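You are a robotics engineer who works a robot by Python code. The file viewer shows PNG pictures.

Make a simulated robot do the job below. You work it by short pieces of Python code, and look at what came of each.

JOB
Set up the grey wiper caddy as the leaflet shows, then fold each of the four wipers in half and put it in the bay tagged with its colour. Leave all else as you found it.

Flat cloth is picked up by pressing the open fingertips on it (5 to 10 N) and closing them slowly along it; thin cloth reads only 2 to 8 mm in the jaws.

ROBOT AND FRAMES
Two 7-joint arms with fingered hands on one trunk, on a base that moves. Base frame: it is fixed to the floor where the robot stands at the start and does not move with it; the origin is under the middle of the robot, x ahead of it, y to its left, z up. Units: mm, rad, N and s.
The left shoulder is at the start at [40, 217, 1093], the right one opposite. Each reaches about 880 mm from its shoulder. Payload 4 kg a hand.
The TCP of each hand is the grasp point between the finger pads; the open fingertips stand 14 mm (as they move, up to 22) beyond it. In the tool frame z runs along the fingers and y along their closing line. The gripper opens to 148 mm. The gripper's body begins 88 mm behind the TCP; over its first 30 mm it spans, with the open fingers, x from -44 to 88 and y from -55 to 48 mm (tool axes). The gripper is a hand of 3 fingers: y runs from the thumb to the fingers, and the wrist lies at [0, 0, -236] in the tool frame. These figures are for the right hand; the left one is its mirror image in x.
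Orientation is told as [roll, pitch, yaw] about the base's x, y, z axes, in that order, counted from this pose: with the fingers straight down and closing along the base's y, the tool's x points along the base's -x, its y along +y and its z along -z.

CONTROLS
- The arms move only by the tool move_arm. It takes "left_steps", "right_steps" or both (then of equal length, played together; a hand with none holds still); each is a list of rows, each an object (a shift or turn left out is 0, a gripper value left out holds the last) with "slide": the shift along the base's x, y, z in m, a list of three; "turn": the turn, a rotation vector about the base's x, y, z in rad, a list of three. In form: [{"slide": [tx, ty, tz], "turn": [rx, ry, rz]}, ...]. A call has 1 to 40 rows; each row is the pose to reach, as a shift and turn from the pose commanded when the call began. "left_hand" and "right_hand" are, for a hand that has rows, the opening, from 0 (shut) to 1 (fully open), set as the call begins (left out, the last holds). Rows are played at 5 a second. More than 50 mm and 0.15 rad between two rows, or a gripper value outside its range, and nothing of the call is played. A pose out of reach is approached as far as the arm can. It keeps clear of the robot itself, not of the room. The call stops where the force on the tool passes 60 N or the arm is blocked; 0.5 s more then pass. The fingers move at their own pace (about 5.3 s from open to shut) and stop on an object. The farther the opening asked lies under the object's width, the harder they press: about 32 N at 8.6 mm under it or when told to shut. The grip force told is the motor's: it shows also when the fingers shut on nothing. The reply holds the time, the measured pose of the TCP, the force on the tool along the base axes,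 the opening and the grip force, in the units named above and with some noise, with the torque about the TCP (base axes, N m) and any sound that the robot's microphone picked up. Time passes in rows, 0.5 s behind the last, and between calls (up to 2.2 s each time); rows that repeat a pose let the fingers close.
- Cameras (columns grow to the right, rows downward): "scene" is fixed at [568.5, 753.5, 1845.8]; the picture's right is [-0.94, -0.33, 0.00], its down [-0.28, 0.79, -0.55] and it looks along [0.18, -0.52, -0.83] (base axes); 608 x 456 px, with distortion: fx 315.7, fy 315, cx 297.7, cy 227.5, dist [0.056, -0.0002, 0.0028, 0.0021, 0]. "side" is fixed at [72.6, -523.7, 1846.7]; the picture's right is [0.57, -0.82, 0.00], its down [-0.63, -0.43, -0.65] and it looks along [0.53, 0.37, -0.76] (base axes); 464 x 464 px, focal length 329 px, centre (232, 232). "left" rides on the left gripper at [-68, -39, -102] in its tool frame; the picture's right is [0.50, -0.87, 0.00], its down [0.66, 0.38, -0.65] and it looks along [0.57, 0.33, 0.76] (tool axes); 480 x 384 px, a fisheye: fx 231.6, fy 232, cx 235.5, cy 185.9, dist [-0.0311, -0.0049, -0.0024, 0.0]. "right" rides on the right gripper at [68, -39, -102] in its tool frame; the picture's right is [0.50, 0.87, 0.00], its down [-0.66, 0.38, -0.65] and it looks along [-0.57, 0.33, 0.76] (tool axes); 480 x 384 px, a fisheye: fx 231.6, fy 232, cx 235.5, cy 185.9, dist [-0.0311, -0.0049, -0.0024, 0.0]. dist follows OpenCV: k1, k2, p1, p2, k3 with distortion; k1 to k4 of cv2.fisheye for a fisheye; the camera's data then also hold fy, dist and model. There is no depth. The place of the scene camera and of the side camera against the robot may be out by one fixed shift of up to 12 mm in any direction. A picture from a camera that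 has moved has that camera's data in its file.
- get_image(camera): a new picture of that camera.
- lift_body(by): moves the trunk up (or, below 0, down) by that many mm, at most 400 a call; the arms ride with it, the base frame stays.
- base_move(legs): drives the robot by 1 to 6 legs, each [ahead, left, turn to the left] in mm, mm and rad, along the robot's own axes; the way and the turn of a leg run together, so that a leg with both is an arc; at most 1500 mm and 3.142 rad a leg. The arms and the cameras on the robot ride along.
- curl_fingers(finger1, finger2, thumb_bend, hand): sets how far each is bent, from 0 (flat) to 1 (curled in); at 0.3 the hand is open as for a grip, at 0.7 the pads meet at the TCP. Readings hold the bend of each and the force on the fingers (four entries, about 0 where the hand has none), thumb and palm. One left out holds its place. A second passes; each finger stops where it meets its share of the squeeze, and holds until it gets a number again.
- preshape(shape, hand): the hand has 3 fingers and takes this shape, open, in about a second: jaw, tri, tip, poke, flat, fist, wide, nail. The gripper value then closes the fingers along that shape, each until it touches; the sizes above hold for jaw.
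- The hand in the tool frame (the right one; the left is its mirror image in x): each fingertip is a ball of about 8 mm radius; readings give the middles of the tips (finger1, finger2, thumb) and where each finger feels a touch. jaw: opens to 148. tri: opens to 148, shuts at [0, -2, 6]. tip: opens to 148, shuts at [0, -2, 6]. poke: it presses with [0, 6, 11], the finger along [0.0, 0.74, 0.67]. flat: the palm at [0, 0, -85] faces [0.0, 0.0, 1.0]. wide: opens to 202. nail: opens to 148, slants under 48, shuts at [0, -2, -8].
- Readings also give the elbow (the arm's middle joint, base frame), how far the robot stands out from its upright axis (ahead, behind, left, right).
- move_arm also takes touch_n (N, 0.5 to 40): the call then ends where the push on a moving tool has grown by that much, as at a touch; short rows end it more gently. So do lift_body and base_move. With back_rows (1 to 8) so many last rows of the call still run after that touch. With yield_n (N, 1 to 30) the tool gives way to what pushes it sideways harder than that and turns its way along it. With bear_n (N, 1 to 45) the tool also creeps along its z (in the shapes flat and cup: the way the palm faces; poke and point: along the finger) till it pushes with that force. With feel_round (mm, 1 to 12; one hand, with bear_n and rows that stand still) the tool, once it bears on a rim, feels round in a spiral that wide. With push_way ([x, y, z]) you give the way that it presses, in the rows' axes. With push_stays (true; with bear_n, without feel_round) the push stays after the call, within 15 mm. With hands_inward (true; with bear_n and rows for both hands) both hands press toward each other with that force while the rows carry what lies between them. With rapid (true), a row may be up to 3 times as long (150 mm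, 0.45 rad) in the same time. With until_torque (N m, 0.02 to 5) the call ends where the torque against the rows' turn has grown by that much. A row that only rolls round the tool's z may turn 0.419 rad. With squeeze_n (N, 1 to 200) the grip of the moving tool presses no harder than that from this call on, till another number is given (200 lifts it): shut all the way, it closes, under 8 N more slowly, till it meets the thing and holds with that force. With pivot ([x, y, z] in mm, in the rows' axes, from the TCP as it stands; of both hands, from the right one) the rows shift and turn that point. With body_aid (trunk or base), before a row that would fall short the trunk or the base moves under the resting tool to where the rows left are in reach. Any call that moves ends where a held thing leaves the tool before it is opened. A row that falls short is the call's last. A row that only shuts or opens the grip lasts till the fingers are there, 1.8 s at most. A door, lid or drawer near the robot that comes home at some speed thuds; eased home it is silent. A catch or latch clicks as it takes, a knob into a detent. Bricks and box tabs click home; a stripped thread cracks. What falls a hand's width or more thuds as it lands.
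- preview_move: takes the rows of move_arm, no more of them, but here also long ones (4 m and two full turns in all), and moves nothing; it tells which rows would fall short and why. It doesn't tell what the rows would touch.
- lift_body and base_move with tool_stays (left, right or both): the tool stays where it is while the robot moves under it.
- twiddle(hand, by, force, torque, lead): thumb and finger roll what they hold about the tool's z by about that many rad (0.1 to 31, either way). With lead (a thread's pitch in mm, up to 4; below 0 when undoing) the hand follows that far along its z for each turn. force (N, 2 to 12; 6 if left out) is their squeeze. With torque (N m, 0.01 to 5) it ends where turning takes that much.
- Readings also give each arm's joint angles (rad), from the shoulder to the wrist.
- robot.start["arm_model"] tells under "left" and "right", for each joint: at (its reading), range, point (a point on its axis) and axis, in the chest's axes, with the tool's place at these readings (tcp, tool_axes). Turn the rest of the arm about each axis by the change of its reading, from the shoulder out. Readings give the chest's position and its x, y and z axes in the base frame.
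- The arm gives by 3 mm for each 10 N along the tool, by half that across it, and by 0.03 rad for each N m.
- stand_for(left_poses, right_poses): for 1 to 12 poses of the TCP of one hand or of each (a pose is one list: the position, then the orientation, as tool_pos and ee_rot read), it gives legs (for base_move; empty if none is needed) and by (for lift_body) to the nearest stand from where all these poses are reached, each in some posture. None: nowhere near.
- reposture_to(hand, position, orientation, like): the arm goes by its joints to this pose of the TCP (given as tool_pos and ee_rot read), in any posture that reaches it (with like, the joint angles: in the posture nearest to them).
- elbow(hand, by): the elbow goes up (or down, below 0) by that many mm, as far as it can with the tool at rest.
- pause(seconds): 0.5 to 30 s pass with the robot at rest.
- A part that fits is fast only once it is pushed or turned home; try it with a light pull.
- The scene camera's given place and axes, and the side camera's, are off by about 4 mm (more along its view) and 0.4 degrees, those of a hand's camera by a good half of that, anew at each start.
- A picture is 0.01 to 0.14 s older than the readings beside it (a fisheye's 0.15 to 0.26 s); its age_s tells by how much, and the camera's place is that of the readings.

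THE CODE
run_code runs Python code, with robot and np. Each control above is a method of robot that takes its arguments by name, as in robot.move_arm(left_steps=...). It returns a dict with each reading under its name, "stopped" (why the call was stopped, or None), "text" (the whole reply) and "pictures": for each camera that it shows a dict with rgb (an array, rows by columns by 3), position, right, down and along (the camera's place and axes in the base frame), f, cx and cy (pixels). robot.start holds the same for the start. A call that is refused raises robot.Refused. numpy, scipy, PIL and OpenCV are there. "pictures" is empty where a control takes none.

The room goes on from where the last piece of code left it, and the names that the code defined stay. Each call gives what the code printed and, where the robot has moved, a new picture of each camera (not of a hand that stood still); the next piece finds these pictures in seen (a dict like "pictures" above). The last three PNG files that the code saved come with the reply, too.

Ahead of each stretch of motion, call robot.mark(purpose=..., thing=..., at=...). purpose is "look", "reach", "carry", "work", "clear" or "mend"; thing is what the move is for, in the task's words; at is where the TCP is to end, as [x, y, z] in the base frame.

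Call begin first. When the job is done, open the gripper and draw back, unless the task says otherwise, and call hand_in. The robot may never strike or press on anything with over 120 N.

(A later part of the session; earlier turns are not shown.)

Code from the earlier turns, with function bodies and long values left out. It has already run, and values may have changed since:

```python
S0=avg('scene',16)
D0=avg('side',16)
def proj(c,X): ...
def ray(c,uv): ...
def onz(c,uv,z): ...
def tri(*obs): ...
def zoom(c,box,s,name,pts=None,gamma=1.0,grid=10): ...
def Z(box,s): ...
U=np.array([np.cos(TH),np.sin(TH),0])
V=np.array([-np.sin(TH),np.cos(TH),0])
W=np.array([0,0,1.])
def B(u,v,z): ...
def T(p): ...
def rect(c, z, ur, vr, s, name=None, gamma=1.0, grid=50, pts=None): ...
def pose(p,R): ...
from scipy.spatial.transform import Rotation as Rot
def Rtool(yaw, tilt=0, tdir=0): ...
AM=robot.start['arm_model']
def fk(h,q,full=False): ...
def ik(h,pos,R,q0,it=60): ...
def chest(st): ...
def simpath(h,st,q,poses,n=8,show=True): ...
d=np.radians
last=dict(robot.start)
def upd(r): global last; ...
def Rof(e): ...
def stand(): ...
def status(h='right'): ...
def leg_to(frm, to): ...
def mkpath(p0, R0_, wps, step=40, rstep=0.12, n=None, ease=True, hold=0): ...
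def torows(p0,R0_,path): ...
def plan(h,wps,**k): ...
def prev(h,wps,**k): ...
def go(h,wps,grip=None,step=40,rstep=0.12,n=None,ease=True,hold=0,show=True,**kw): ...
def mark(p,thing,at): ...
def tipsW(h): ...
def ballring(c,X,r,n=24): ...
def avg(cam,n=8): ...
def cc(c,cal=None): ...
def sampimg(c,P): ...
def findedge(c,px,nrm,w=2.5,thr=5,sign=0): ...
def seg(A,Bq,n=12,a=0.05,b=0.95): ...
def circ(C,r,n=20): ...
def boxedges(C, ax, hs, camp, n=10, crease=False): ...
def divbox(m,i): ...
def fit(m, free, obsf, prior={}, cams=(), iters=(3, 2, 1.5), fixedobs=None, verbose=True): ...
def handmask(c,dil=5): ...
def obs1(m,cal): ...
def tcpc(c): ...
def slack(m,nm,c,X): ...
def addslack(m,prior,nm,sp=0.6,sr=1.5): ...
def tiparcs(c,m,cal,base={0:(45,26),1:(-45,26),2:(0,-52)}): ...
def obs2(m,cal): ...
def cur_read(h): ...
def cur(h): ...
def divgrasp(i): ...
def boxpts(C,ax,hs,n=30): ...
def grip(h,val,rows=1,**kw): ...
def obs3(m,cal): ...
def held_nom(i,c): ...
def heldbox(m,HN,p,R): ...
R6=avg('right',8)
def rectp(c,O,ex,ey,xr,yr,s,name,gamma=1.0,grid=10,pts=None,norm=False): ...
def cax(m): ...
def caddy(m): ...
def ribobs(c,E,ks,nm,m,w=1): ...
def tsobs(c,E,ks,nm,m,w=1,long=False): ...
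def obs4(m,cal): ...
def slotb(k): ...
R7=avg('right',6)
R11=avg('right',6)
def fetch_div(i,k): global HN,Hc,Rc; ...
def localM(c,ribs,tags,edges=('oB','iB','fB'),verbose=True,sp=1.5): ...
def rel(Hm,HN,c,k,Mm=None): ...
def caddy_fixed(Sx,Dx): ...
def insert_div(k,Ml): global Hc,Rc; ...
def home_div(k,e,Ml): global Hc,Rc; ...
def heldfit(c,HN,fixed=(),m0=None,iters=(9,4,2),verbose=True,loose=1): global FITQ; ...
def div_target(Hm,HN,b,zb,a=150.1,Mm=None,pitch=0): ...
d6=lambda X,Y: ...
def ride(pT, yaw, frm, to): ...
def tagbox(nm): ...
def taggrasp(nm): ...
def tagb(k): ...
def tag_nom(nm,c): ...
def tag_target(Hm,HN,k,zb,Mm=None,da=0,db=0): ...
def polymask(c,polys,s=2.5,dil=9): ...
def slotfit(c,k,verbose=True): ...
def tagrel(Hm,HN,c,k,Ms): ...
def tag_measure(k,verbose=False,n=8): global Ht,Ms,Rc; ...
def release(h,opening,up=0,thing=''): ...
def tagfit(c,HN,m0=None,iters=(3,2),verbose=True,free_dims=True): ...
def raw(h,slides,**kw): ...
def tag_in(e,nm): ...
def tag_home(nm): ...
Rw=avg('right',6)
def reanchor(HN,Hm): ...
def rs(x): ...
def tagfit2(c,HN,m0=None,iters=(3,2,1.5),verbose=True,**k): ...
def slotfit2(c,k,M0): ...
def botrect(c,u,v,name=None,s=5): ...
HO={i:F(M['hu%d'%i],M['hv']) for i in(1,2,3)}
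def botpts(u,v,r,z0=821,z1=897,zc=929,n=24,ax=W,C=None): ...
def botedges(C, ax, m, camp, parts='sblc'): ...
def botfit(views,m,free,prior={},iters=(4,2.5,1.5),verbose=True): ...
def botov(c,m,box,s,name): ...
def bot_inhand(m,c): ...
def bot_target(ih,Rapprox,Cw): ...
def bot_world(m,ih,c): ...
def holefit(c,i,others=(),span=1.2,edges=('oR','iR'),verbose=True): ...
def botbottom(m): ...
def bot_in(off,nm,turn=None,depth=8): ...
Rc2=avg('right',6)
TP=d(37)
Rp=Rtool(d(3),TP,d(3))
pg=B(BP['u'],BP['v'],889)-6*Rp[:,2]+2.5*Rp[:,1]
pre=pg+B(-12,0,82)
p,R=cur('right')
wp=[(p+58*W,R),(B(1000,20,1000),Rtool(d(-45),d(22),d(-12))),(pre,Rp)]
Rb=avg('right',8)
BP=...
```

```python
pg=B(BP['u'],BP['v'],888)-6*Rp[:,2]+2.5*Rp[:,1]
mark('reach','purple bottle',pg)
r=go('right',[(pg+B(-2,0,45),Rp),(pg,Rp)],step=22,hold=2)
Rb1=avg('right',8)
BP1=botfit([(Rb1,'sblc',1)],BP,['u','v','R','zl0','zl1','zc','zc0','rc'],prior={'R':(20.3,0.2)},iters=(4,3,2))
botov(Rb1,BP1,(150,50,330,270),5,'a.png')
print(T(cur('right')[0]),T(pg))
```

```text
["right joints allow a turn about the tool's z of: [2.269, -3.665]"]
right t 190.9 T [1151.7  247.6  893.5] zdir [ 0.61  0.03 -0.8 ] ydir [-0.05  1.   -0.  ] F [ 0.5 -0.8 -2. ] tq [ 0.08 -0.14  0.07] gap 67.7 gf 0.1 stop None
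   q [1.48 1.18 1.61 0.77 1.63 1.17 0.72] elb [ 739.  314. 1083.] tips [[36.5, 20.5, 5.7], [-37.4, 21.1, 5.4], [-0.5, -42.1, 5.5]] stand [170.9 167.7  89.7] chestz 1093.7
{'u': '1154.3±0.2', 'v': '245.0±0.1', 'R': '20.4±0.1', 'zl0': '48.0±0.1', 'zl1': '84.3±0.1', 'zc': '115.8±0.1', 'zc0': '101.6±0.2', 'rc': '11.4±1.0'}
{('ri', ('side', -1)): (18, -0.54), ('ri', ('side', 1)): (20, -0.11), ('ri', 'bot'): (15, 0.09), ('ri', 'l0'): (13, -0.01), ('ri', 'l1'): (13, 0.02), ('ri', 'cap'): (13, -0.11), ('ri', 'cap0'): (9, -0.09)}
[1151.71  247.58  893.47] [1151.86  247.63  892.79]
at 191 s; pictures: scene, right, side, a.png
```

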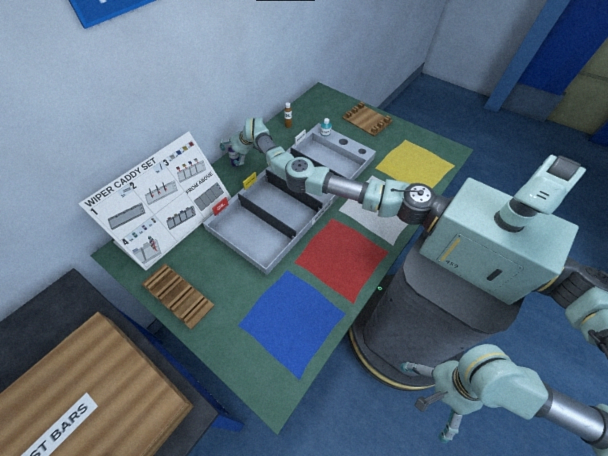

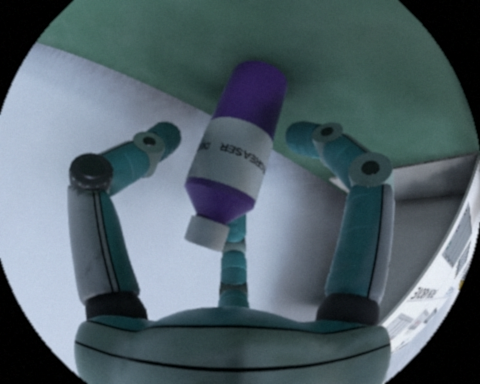

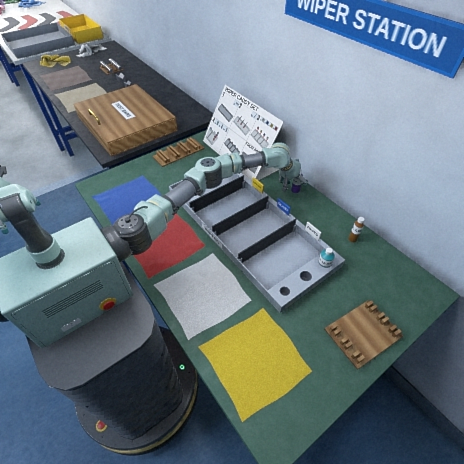

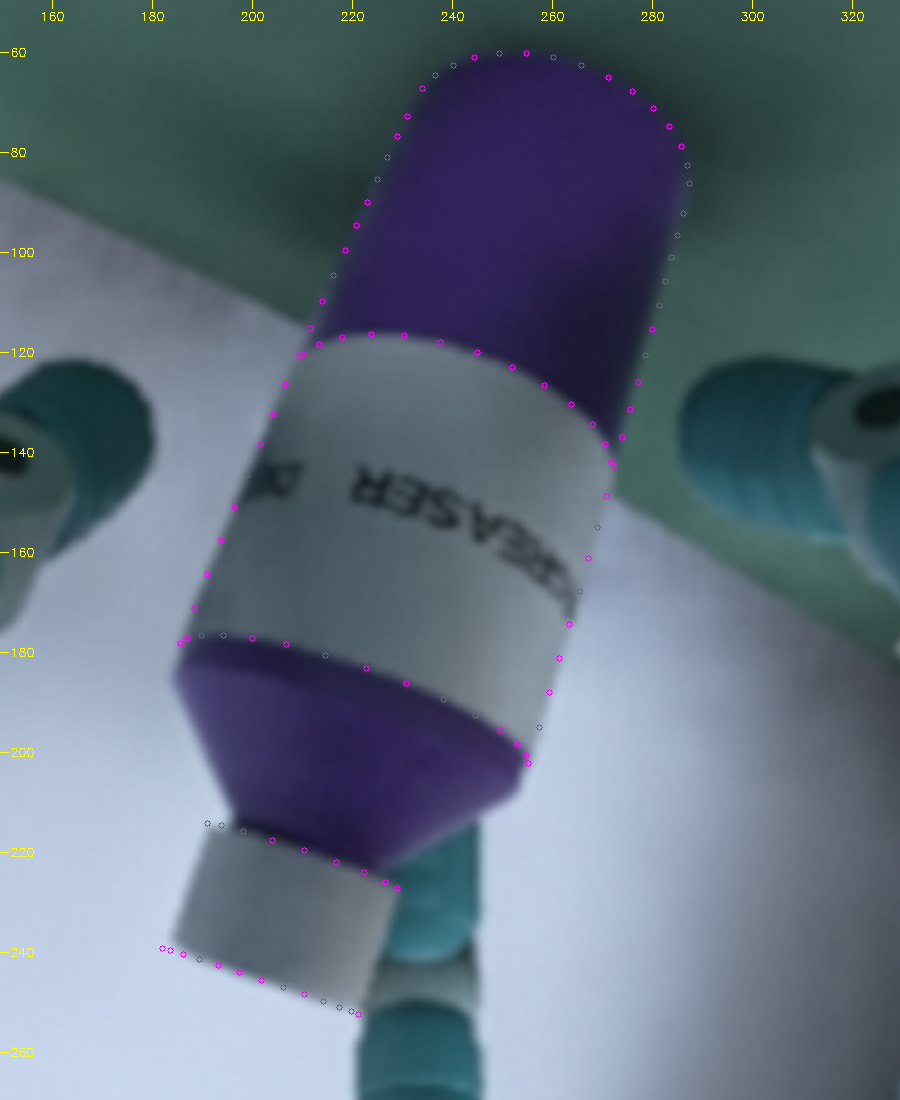

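```python
r=grip('right',0,squeeze_n=16)
Rb2=avg('right',8)
BP1['rc']=11.
BP2=botfit([(Rb2,'sblc',1)],BP1,['u','v','lu','lv','z0'],prior={'z0':(821,1)},iters=(6,3,2))
botov(Rb2,BP2,(150,50,330,270),5,'a.png')
```

```text
right t 192.8 T [1151.1  247.5  893.5] zdir [ 0.6   0.03 -0.8 ] ydir [-0.05  1.   -0.  ] F [-0.6 -0.9 -1.4] tq [ 0.11 -0.02  0.08] gap 41.1 gf 16.3 stop None
   q [1.48 1.19 1.6  0.77 1.62 1.18 0.72] elb [ 739.  313. 1083.] tips [[25.5, 14.9, 6.3], [-23.0, 14.9, 4.7], [0.0, -26.7, 5.7]] stand [170.8 167.7  89.7] chestz 1093.7
   ff [12.4, 11.5, 0.1, 0.0, 14.6, 0.1] bend [0.58, 0.6, 0.6]
{'u': '1153.6±0.1', 'v': '246.6±0.1', 'lu': '-48.1±1.9', 'lv': '17.5±1.6', 'z0': '822.3±0.1'}
{('ri', ('side', -1)): (15, -0.49), ('ri', ('side', 1)): (18, -0.08), ('ri', 'bot'): (15, 0.1), ('ri', 'l0'): (11, -0.19), ('ri', 'l1'): (13, -0.01), ('ri', 'cap'): (13, 0.21), ('ri', 'cap0'): (9, 0.39)}
at 193 s; pictures: scene, right, side, a.png
```

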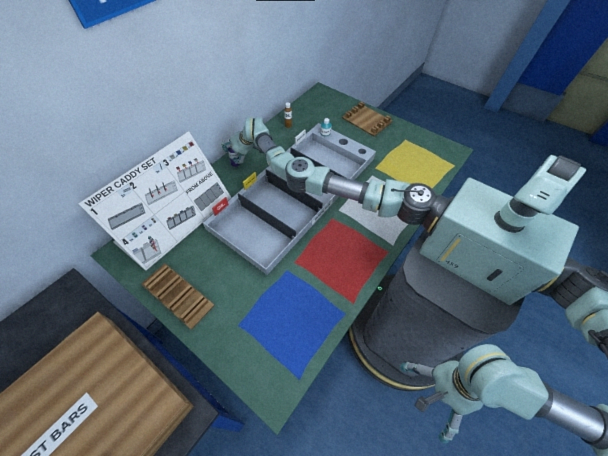

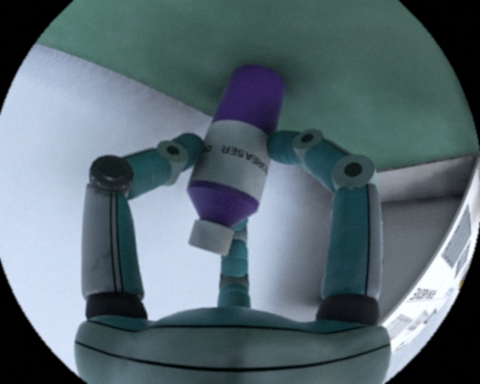

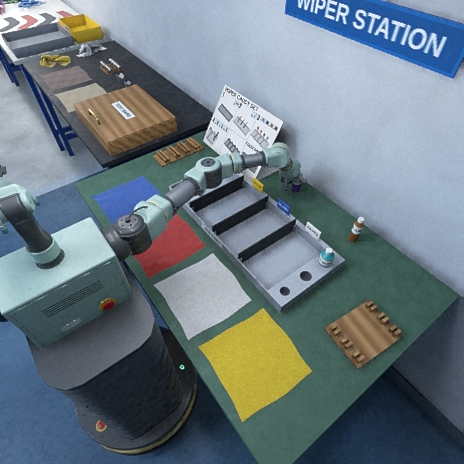

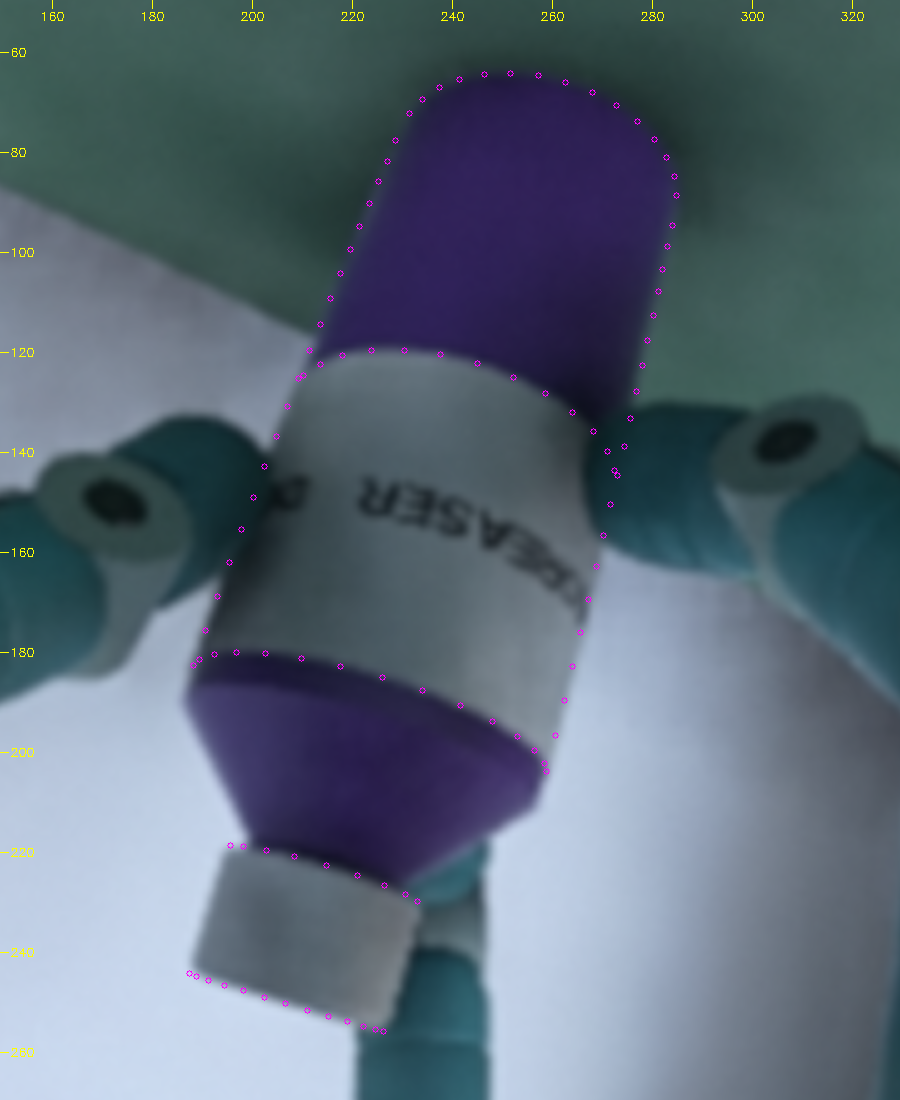

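```python
IH=bot_inhand(BP2,Rb2)
pt,Rt=bot_target(IH,Rtool(d(0),d(33),d(0)),HO[2]+B(-1.5,0,20));print(T(pt),T(Rt[:,2]))
p,R=cur('right')
wp=[(p+B(-6,0,55),R),(B(1075,165,998),R),(B(885,-35,992),Rt),(pt+B(0,8,16),Rt),(pt,Rt)]
r=prev('right',wp+[(pt-60*W,Rt)],step=44)
assert 'every row' in r['text']
mark('carry','purple bottle',pt-60*W)
r=go('right',wp,step=42,hold=3)
Rc=avg('right',8)
zoom(cc(Rc),(0,0,480,384),2.5,'a.png',grid=40)
g=bot_world(BP2,IH,Rc);print({k:round(float(g[k]),1) for k in('u','v','z0','lu','lv')})
Bc=botfit([(Rc,'slc',1)],g,['u','v','lu','lv','z0'],prior={'z0':(g['z0'],1.5)},iters=(8,5,3,2))
botov(Rc,Bc,(150,50,330,270),5,'b.png')
```

```text
[ 829.01 -124.77  956.12] [ 0.57  0.02 -0.82]
17 every row is in reach
right fingertips at the last pose, as now bent (base frame): [[737.0, -361.0, 878.0], [773.0, -374.0, 906.0], [743.0, -408.0, 891.0]]
["right joints allow a turn about the tool's z of: [4.189, -1.745]"]
right t 196.8 T [ 829.6 -124.6  956.1] zdir [ 0.57  0.01 -0.82] ydir [-0.    1.    0.02] F [-0.1 -1.1 -2.9] tq [ 0.12 -0.16  0.09] gap 41.1 gf 15.9 stop None
   q [ 2.12  1.71  0.76  1.77  1.12  2.64 -1.18] elb [ 747.  133. 1077.] tips [[24.3, 12.7, 5.2], [-23.5, 13.1, 5.2], [-0.3, -27.5, 6.1]] stand [170.9 167.7  89.7] chestz 1093.7
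{'u': 832.0, 'v': -125.6, 'z0': 884.8, 'lu': -1.7, 'lv': 2.0}
{'u': '832.4±0.2', 'v': '-126.7±0.1', 'lu': '-87.7±3.6', 'lv': '19.1±2.1', 'z0': '883.6±0.1'}
{('ri', ('side', -1)): (15, -0.49), ('ri', ('side', 1)): (16, 0.4), ('ri', 'l0'): (11, -0.1), ('ri', 'l1'): (13, -0.02), ('ri', 'cap'): (10, 0.6), ('ri', 'cap0'): (8, 0.47)}
at 197 s; pictures: scene, right, side, a.png, b.png
```

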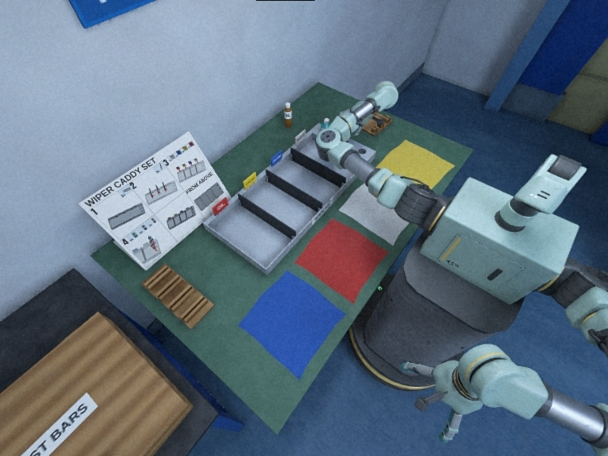

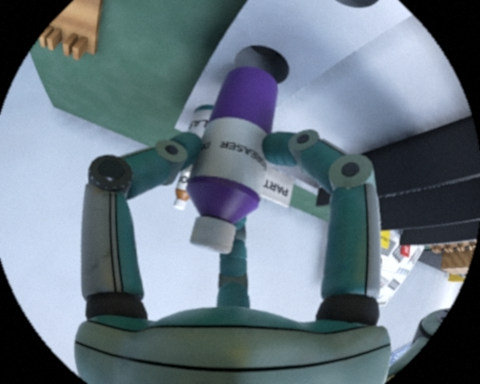

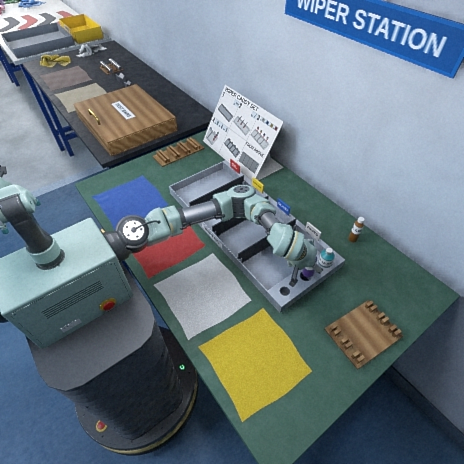

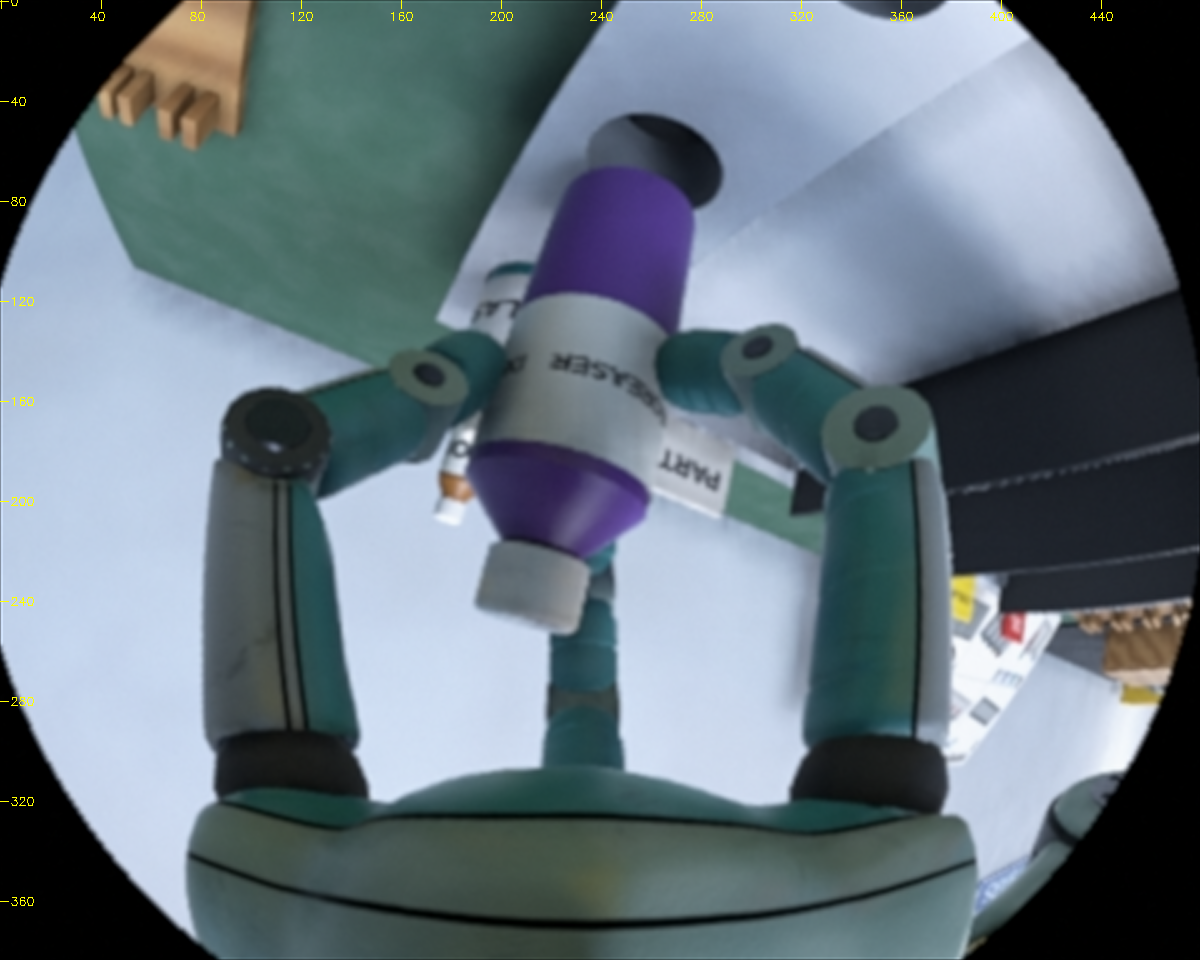

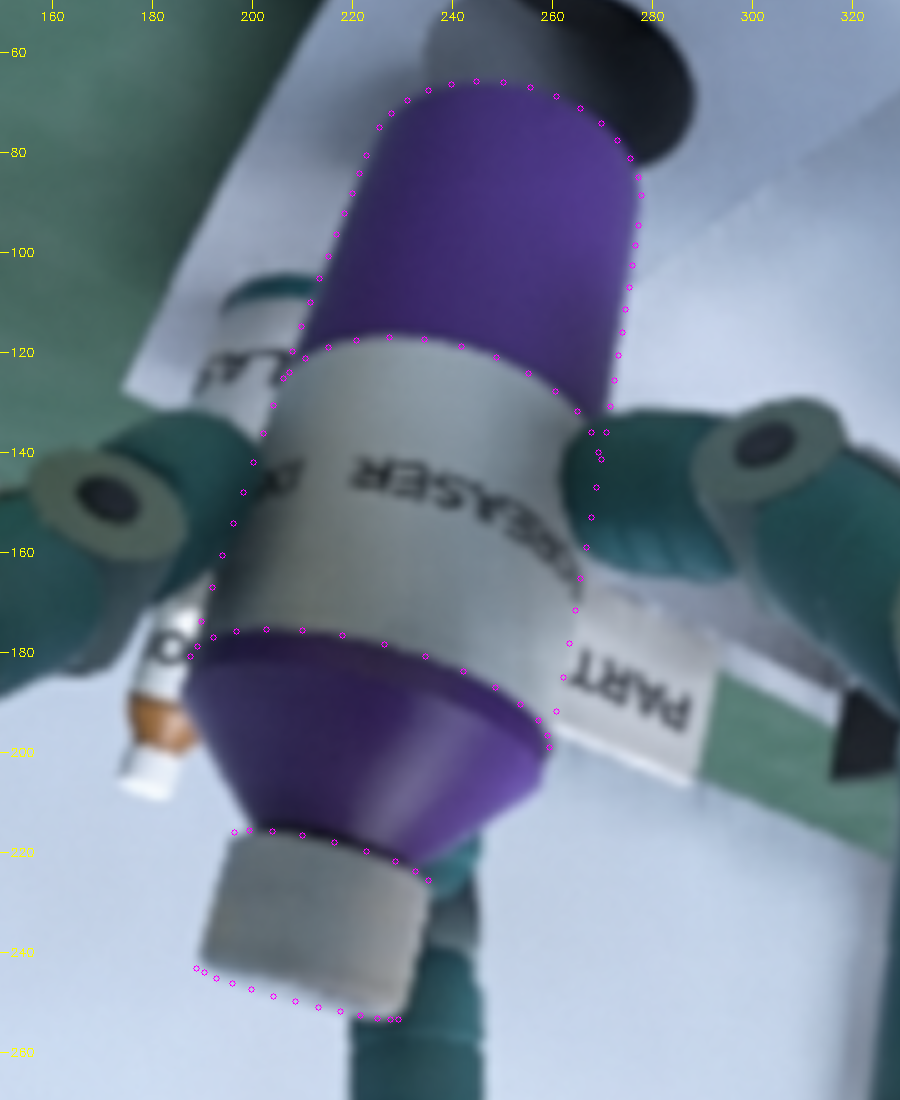

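```python
def botedges(C,ax,m,camp,parts='sblc'):
    E={};a=camp-C;a=a-ax*(a@ax);D=np.linalg.norm(a);a/=D;b=np.cross(ax,a);R=m['R'];RL=R+m.get('dl',0.35);ph=np.arccos(R/D)
    def arc(z,r,t0,t1,n):
        t=np.linspace(t0,t1,n)[:,None];return C+z*ax+r*(np.cos(t)*a+np.sin(t)*b),-np.sin(t)*a+np.cos(t)*b
    if 's' in parts:
        for s in(-1,1):
            o=(np.cos(ph)*a+s*np.sin(ph)*b);E['side',s]=seg(C+R*o+5*ax,C+R*o+(m['zl0']-2)*ax,12,0,1)
            E['sideL',s]=seg(C+RL*o+(m['zl0']+2)*ax,C+RL*o+(m['zl1']-1)*ax,10,0,1)
    if 'b' in parts: E['bot']=arc(0.3,R,-ph*0.9,ph*0.9,15)
    if 'l' in parts: E['l0']=arc(m['zl0'],RL,-ph*0.85,ph*0.85,13);E['l1']=arc(m['zl1'],RL,-ph*0.85,ph*0.85,13)
    if 'c' in parts:
        hi=(camp-C)@ax>m['zc']
        E['cap']=arc(m['zc'],m['rc'],1.9,2*np.pi-1.9,9) if hi else arc(m['zc'],m['rc'],-1.2,1.2,9);E['cap0']=arc(m['zc0'],m['rc'],-1.2,1.2,9)
        for s in(-1,1):
            p2=np.arccos(m['rc']/D);o=m['rc']*(np.cos(p2)*a+s*np.sin(p2)*b);E['capS',s]=seg(C+o+(m['zc0']+2)*ax,C+o+(m['zc']-2)*ax,5,0,1)
    return E
BP1.update(R=20.0,dl=0.35,rc=10.8)
BP1=botfit([(Rb1,'sblc',1)],BP1,['u','v','R','dl','zl0','zl1','zc','zc0','rc'],prior={'R':(20.0,0.1),'dl':(0.35,0.2)},iters=(3,2))
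shape={k:BP1[k] for k in('R','dl','zl0','zl1','zc','zc0','rc')}
Bc=botfit([(Rc,'sblc',1)],dict(Bc,**shape),['u','v','lu','lv','z0'],iters=(3,2))
Hh,Mh=holefit(Rc,2,(),span=1.6)
print(T(Hh),T(botbottom(Bc)-Hh))
IH=bot_inhand(Bc,Rc);tB=last['clock']
g=dict(Bc);g['lu']-=14;IHp=bot_inhand(g,Rc)
pt,Rt=bot_target(IHp,cur('right')[1],Hh+6*W);print(T(pt),T(Rt[:,2]))
```

```text
{'u': '1153.9±0.2', 'v': '244.9±0.1', 'R': '20.0±0.1', 'dl': '0.5±0.1', 'zl0': '48.3±0.1', 'zl1': '84.4±0.1', 'zc': '115.3±0.1', 'zc0': '101.6±0.1', 'rc': '10.8±0.1'}
{('ri', ('side', -1)): (12, -0.4), ('ri', ('sideL', -1)): (9, 0.1), ('ri', ('side', 1)): (12, -0.3), ('ri', ('sideL', 1)): (10, 0.0), ('ri', 'bot'): (15, 0.0), ('ri', 'l0'): (13, 0.01), ('ri', 'l1'): (13, -0.01), ('ri', 'cap'): (9, -0.02), ('ri', 'cap0'): (9, -0.02), ('ri', ('capS', -1)): (5, 0.54), ('ri', ('capS', 1)): (5, 0.46)}
{'u': '831.2±0.2', 'v': '-127.0±0.1', 'lu': '-94.9±2.3', 'lv': '18.1±1.2', 'z0': '884.1±0.1'}
{('ri', ('side', -1)): (10, -0.03), ('ri', ('sideL', -1)): (5, -0.1), ('ri', ('side', 1)): (11, -0.06), ('ri', ('sideL', 1)): (6, -0.03), ('ri', 'bot'): (15, 0.07), ('ri', 'l0'): (9, 0.03), ('ri', 'l1'): (13, -0.08), ('ri', 'cap'): (6, 0.32), ('ri', 'cap0'): (8, 0.09), ('ri', ('capS', -1)): (5, 0.31), ('ri', ('capS', 1)): (5, -0.03)}
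{'u0': '682.6±0.4', 'v0': '-164.0±0.2', 'zt': '865.0±0.5', 'hr2': '21.0±0.1'}
{'h': (17, -0.08, 0.16)}
[ 831.38 -127.27  865.01] [ 6.27 -0.94 19.39]
[ 830.23 -125.    943.21] [ 0.47  0.03 -0.88]
at 197 s; pictures: none, as the robot has not moved
```

```python
r=go('right',[(pt,Rt)],step=8,rstep=0.06,ease=False,hold=2,squeeze_n=8,grip=0)
def bot_measure(i,iters=(6,3,2),box=(170,30,310,270)):
    global Rc,Bc,IH,Hh,tB
    Rc=avg('right',8);g=bot_world(Bc,IH,Rc)
    Bc=botfit([(Rc,'sblc',1)],g,['u','v','lu','lv','z0'],iters=iters,verbose=False)
    IH=bot_inhand(Bc,Rc);Hh,Mh=holefit(Rc,i,(),span=1.1,verbose=False)
    dt=last['clock']-tB;tB=last['clock']
    dB=T(botbottom(Bc)-botbottom(g))
    print('dt',round(dt,2),'lean',round(Bc['lu'],1),round(Bc['lv'],1),'creep lean',round(Bc['lu']-g['lu'],1),round(Bc['lv']-g['lv'],1),'creep bottom',dB.round(2),'hole',T(Hh),'off',T(botbottom(Bc)-Hh))
    ax=W+Bc['lu']/1000*U+Bc['lv']/1000*V;ax/=np.linalg.norm(ax)
    zoom(cc(Rc),box,5,'a.png',pts=np.vstack([e[0] for e in botedges(botbottom(Bc),ax,Bc,cc(Rc)['position']).values()]+[circ(Hh,Mh['hr%d'%i],30)[0]]),grid=20)
    return dB,dt
dB,dt=bot_measure(2)
```

```text
["right joints allow a turn about the tool's z of: [4.189, -1.92]"]
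right t 197.9 T [ 829.8 -125.2  944. ] zdir [ 0.47  0.03 -0.88] ydir [0.   1.   0.04] F [ 0.1 -1.  -2.4] tq [ 0.14 -0.07  0.06] gap 41.8 gf 7.6 stop None
   q [ 2.13  1.71  0.73  1.69  1.09  2.57 -1.08] elb [ 747.  131. 1075.] tips [[24.3, 12.7, 5.2], [-24.1, 11.8, 3.9], [-0.3, -27.5, 6.1]] stand [170.9 167.7  89.7] chestz 1093.7
dt 1.1 lean 17.2 -4.9 creep lean 3.4 -5.4 creep bottom [-0.23  0.14  0.18] hole [ 831.23 -126.78  864.86] off [-1.48 -0.58  7.08]
at 198 s; pictures: scene, right, side, a.png
```

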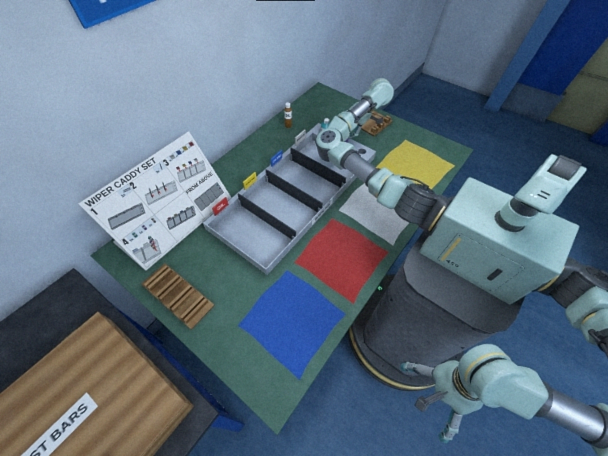

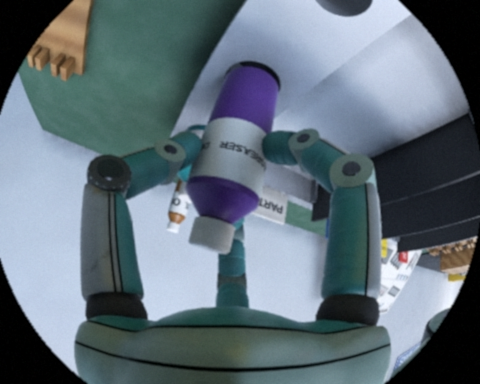

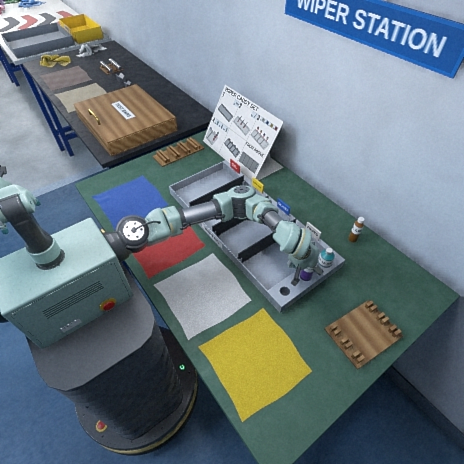

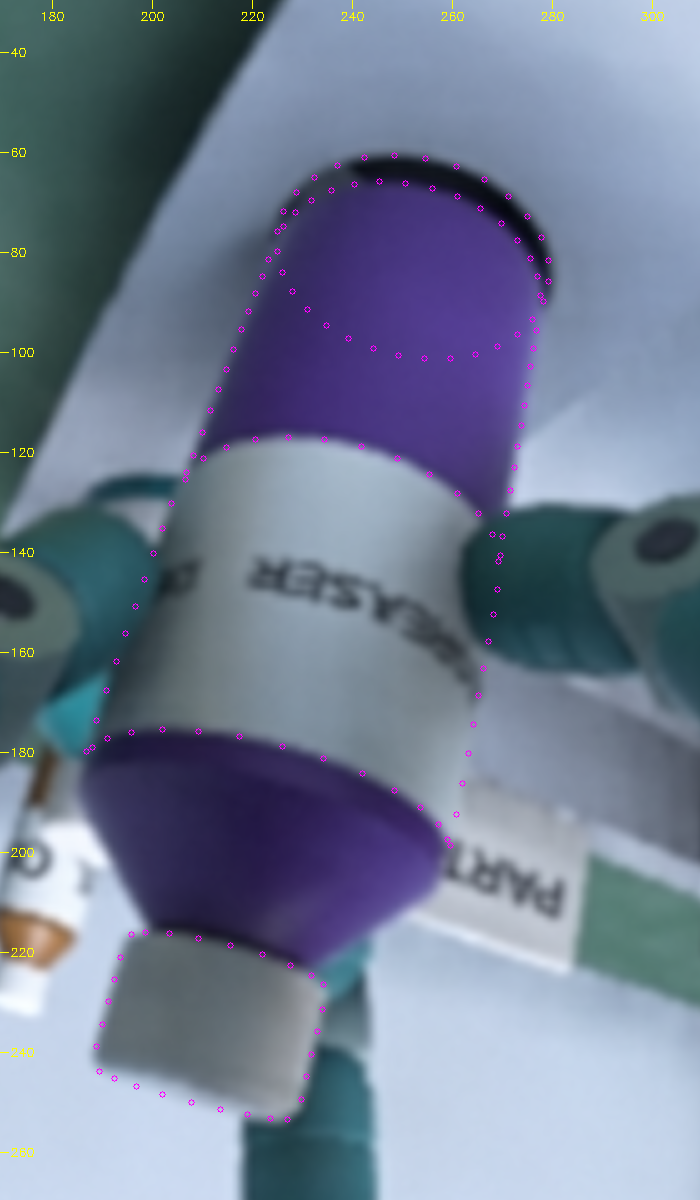

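```python
def bot_enter(nm,bias=0*U,depth=8):
    p,R=cur('right');h=(botbottom(Bc)-Hh)[2]
    pt,Rt=bot_target(IH,R,Hh+bias+h*W);tv=Rot.from_matrix(Rt@R.T).as_rotvec();c=pt-p
    zs=([-(h-4)*0.5] if h>9 else [])+[-(h-4)]+list(-(h-4)-2*np.arange(1,3+depth//2))
    mark('carry',nm,p-(h+40)*W)
    r=upd(robot.move_arm(right_steps=[{'slide':[float(x)/1000 for x in c+z*W],'turn':[float(x) for x in tv]} for z in zs],touch_n=3));status('right')
    p2,_=cur('right');print('moved',T(p2-p),'asked',T(c+zs[-1]*W))
bot_enter('purple bottle',bias=-0.15*U)
Rc2=avg('right',6);g=bot_world(Bc,IH,Rc2)
B2=botfit([(Rc2,'lc',1)],g,['u','v','lu','lv','z0'],iters=(6,3,2));print({k:round(float(g[k]),1) for k in('u','v','z0','lu','lv')})
botov(Rc2,B2,(170,30,310,270),5,'a.png')
```

```text
right t 199.9 T [ 830.2 -124.5  928.5] zdir [ 0.49  0.03 -0.87] ydir [0.   1.   0.03] F [-0.  -0.3 -3.2] tq [ 0.03 -0.16  0.02] gap 41.8 gf 7.8 stop None
   q [ 2.19  1.7   0.73  1.72  1.18  2.47 -1.04] elb [ 748.  137. 1074.] tips [[25.6, 11.9, 5.1], [-24.1, 11.8, 3.9], [-0.3, -27.5, 6.1]] stand [170.9 167.7  89.7] chestz 1093.7
moved [  0.41   0.73 -15.48] asked [  0.09   0.94 -15.11]
{'u': '831.2±0.2', 'v': '-127.0±0.1', 'lu': '-15.0±4.6', 'lv': '6.7±3.6', 'z0': '856.5±0.1'}
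{('ri', 'l0'): (10, 0.07), ('ri', 'l1'): (13, -0.07), ('ri', 'cap'): (6, 0.57), ('ri', 'cap0'): (9, 0.15), ('ri', ('capS', -1)): (5, 0.14), ('ri', ('capS', 1)): (5, 0.01)}
{'u': 831.4, 'v': -127.0, 'z0': 856.5, 'lu': -2.0, 'lv': -1.4}
at 200 s; pictures: scene, right, side, a.png
```

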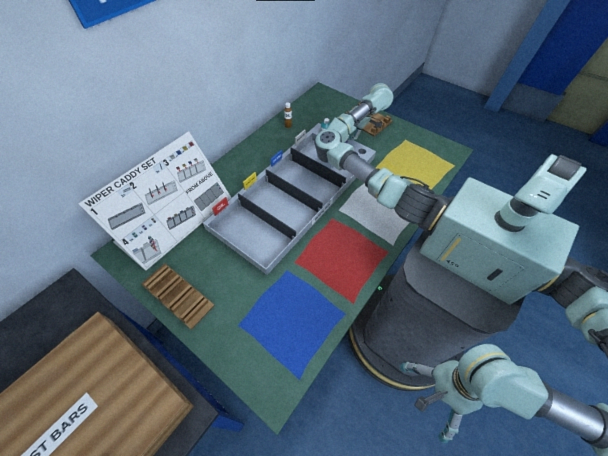

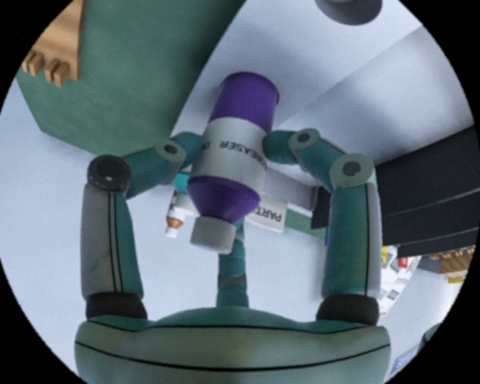

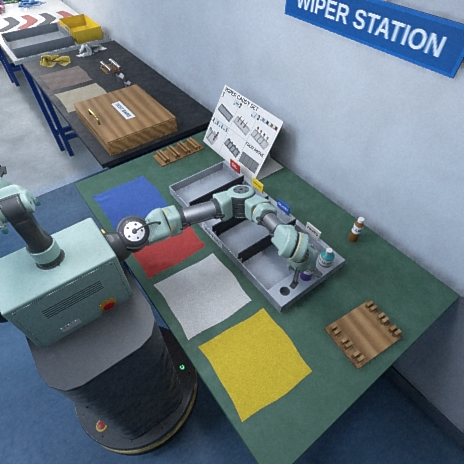

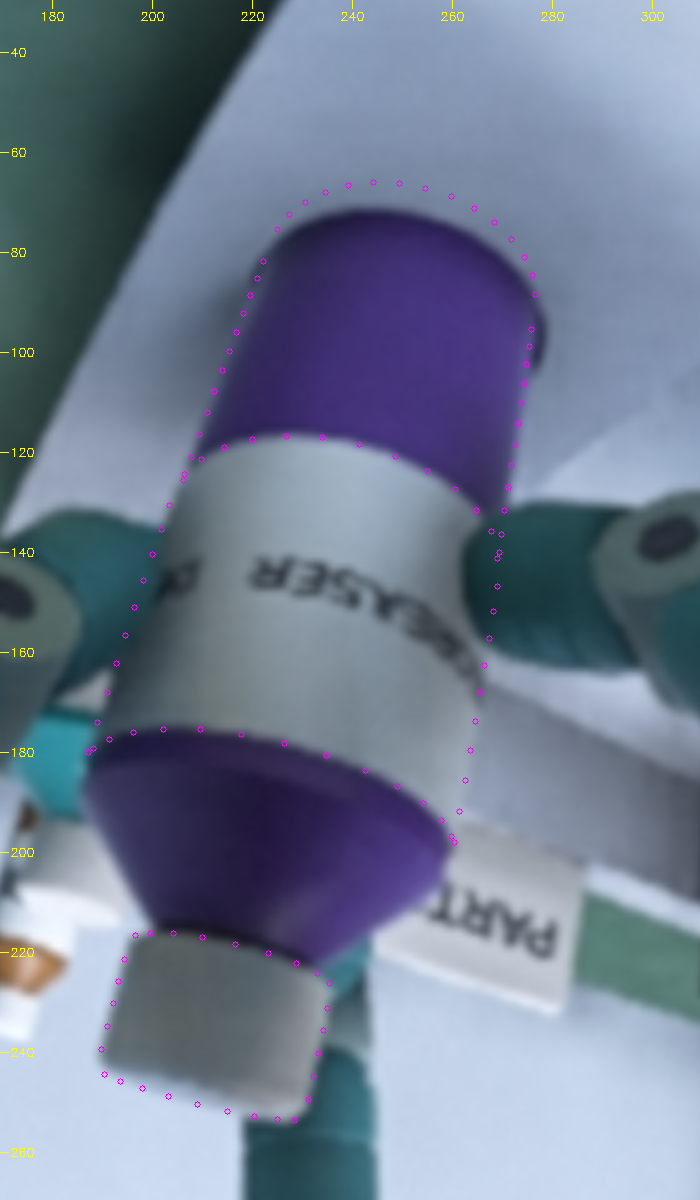

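```python
p,R=cur('right');mark('work','purple bottle',p-32*W)
r=go('right',[(p-36*W,R)],step=4.5,ease=False,touch_n=5);print(T(cur('right')[0]))
Rc2=avg('right',6);g=bot_world(Bc,IH,Rc2)
B2=botfit([(Rc2,'lc',1)],g,['u','v','lu','lv','z0'],iters=(6,3,2),verbose=False);print({k:round(float(B2[k]),1) for k in('u','v','z0','lu','lv')})
if B2['z0']<827:
    mark('clear','purple bottle',cur('right')[0]+70*W)
    r=upd(robot.move_arm(right_steps=[{'slide':[0,0,0.002]}]*3,right_hand=56/148));status('right')
BB={'u':1131.5,'v':-101.,'z0':821.,'R':16.7,'dl':0.4,'zs':93.,'zl0':50.,'zl1':90.,'zc':123.,'zc0':109.,'rc':10.8,'zp':74.,'lu':0.,'lv':0.}
BB=botfit([(R11,'sbl',0.5),(S0,'s',0.5),(D0,'s',0.5),(Rw,'sb',0.5)],BB,['u','v','R','zl0','zl1'],prior={'R':(16.8,0.4)},iters=(4,3,2))
```

```text
["right joints allow a turn about the tool's z of: [4.014, -1.92]", "stopped in row 8 (right hand): the force on the tool changed by as much as was asked; the commanded pose now lies on the row's line, as far along as the tool got"]
right t 202.3 T [ 830.6 -123.8  897.4] zdir [ 0.49  0.03 -0.87] ydir [0.   1.   0.03] F [-0.2 -2.1 -1. ] tq [ 0.19 -0.09  0.12] gap 42.2 gf 7.7 stop stopped in row 8 (right hand): the force on the tool changed by as much as was asked; the commanded pose now lies on the row's line, as far along as the tool got
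   q [ 2.27  1.69  0.75  1.72  1.29  2.3  -0.97] elb [ 748.  142. 1071.] tips [[24.0, 13.3, 4.3], [-24.1, 11.8, 3.9], [-0.3, -27.5, 6.1]] stand [170.9 167.7  89.7] chestz 1093.7
[ 830.62 -123.78  897.43]
{'u': 831.8, 'v': -126.1, 'z0': 825.7, 'lu': 3.9, 'lv': 7.2}
right t 203.6 T [ 830.3 -124.5  898.8] zdir [ 0.49  0.03 -0.87] ydir [0.   1.   0.03] F [ 0.6 -1.3 -1.1] tq [0.16 0.01 0.09] gap 55.9 gf 0.1 stop None
   q [ 2.27  1.69  0.75  1.72  1.29  2.32 -0.97] elb [ 749.  142. 1070.] tips [[30.7, 17.0, 6.2], [-31.2, 17.2, 6.1], [-0.5, -36.2, 6.5]] stand [170.9 167.7  89.7] chestz 1093.7
{'u': '1133.4±0.3', 'v': '-101.5±0.2', 'R': '16.6±0.2', 'zl0': '51.1±0.5', 'zl1': '90.2±0.5'}
{('ri', ('side', -1)): (12, -0.46), ('ri', ('sideL', -1)): (1, 1.5), ('ri', ('side', 1)): (12, -0.0), ('ri', ('sideL', 1)): (7, 0.15), ('ri', 'bot'): (12, -0.74), ('ri', 'l0'): (12, 0.0), ('ri', 'l1'): (13, -0.0), ('sc', ('side', -1)): (7, 0.07), ('sc', ('sideL', -1)): (10, 0.12), ('sc', ('side', 1)): (11, 0.01), ('sc', ('sideL', 1)): (10, -0.09), ('si', ('side', -1)): (12, -0.21), ('si', ('sideL', -1)): (10, 0.34), ('si', ('side', 1)): (9, 0.34), ('si', ('sideL', 1)): (7, 0.64)}
at 204 s; pictures: scene, right, side
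```

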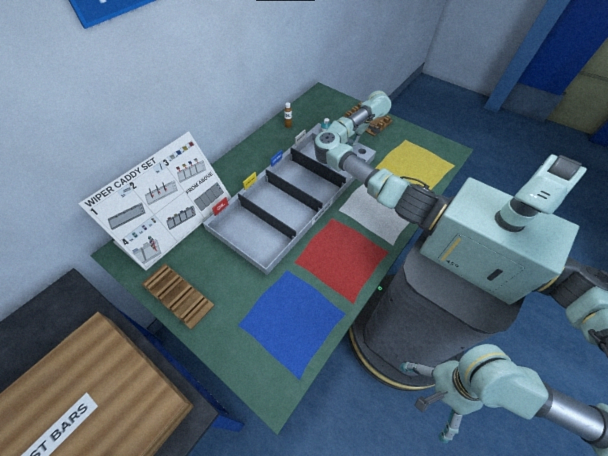

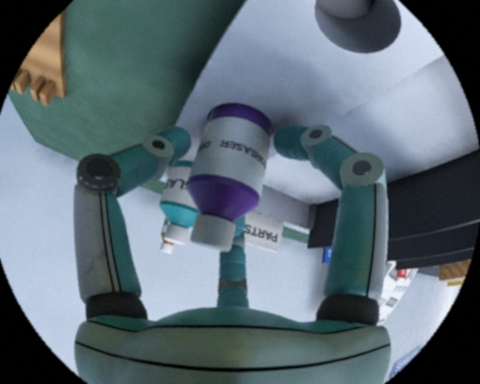

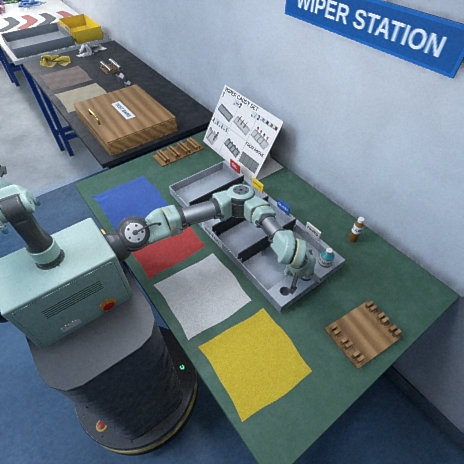

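```python
print(BB)
print(HO)
status('right'); print(stand())
S=avg('scene',4); D=avg('side',4)
from PIL import Image
Image.fromarray(np.asarray(S['rgb']).astype(np.uint8)).resize((1216,912),Image.LANCZOS).save('S.png')
Image.fromarray(np.asarray(D['rgb']).astype(np.uint8)).resize((928,928),Image.LANCZOS).save('D.png')
```

```text
{'u': np.float64(1133.3961458707652), 'v': np.float64(-101.53154350138449), 'z0': 821.0, 'R': np.float64(16.55638383365624), 'dl': 0.4, 'zs': 93.0, 'zl0': np.float64(51.132238153892814), 'zl1': np.float64(90.24389236089677), 'zc': 123.0, 'zc0': 109.0, 'rc': 10.8, 'zp': 74.0, 'lu': 0.0, 'lv': 0.0}
{1: array([ 845.55, -414.29,  864.78]), 2: array([ 750.6 , -382.16,  864.78]), 3: array([ 656.33, -350.26,  864.78])}
right t 203.6 T [ 830.3 -124.5  898.8] zdir [ 0.49  0.03 -0.87] ydir [0.   1.   0.03] F [ 0.6 -1.3 -1.1] tq [0.16 0.01 0.09] gap 55.9 gf 0.1 stop None
   q [ 2.27  1.69  0.75  1.72  1.29  2.32 -0.97] elb [ 749.  142. 1070.] tips [[30.7, 17.0, 6.2], [-31.2, 17.2, 6.1], [-0.5, -36.2, 6.5]] stand [170.9 167.7  89.7] chestz 1093.7
[170.9  167.72  89.68]
at 204 s; pictures: S.png, D.png
```

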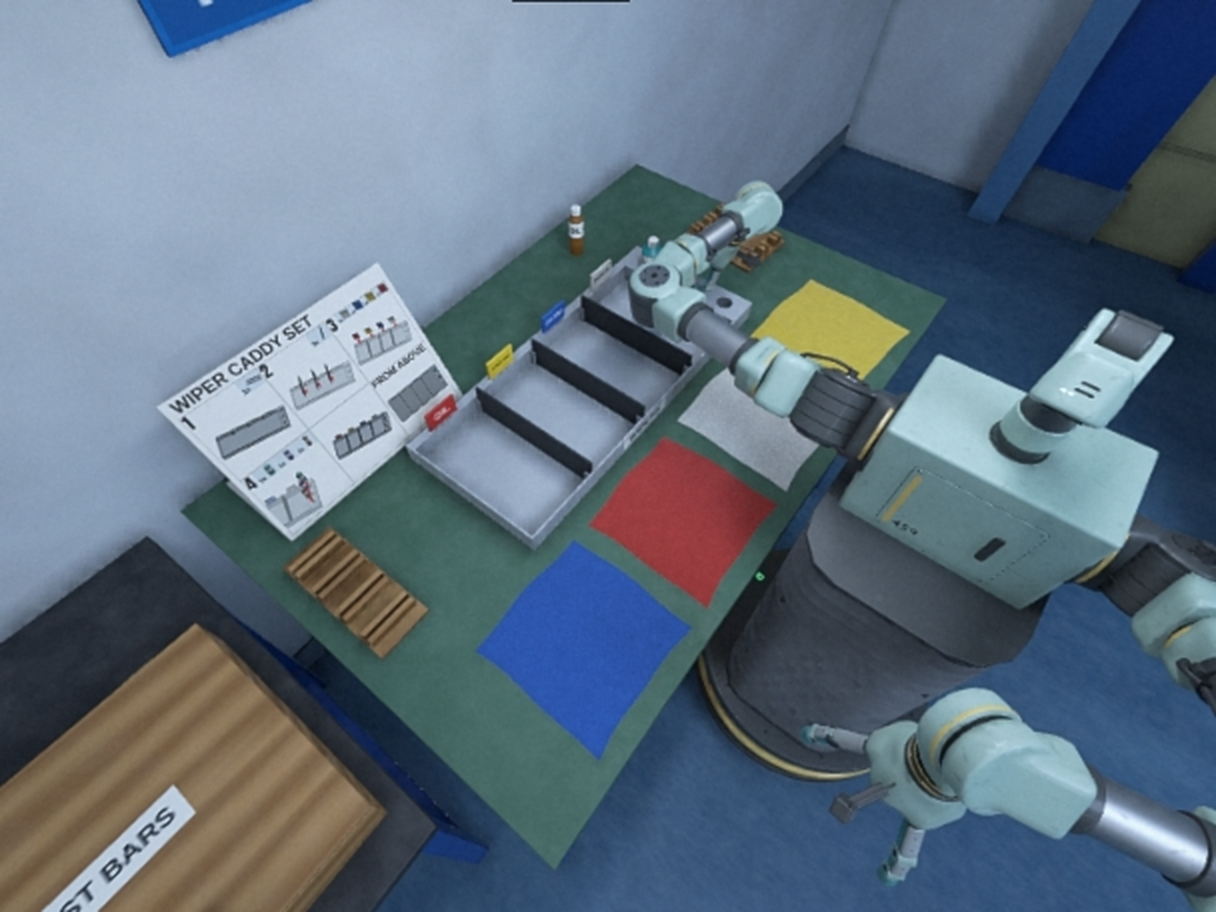

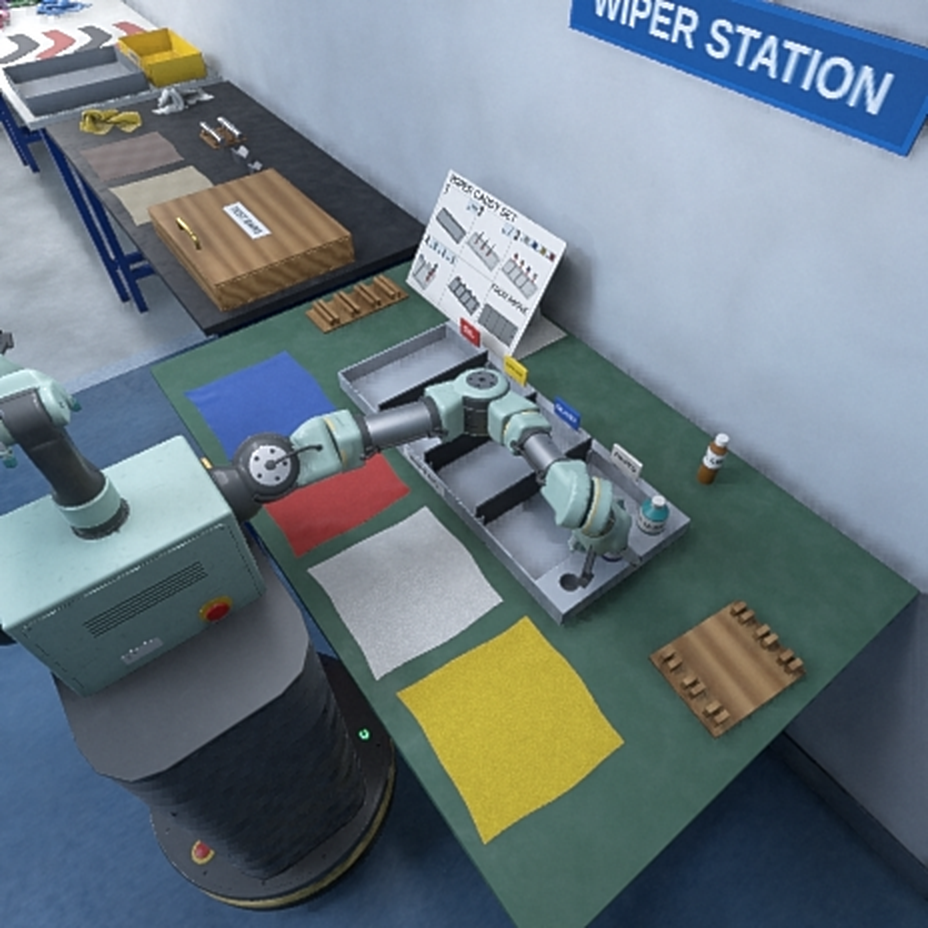

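```python
S=avg('scene',24); D=avg('side',24)
o=rect(cc(S),822,(340,720),(200,820),2.2,'a.png')
o=rect(cc(D),822,(340,720),(-400,230),2.2,'b.png')
print(AM['right']['range']);print(AM['left']['range'])
for h in('left','right'):
    P=fk(h,np.array(last[h+'_joint angles']),True)[2]
    print(h,np.linalg.norm(np.diff(P,axis=0),axis=1).round())
```

```text
[[-1.15192, 2.96706], [-0.40143, 2.56563], [-2.56563, 2.56563], [0.03491, 2.51327], [-2.86234, 2.86234], [-2.86234, 2.86234], [-3.00197, 3.00197]]
[[-1.15192, 2.96706], [-0.40143, 2.56563], [-2.56563, 2.56563], [0.03491, 2.51327], [-2.86234, 2.86234], [-2.86234, 2.86234], [-3.00197, 3.00197]]
left [ 70. 110. 257.  94. 189.  55.]
right [ 70. 110. 257.  94. 189.  55.]
at 204 s; pictures: a.png, b.png
```

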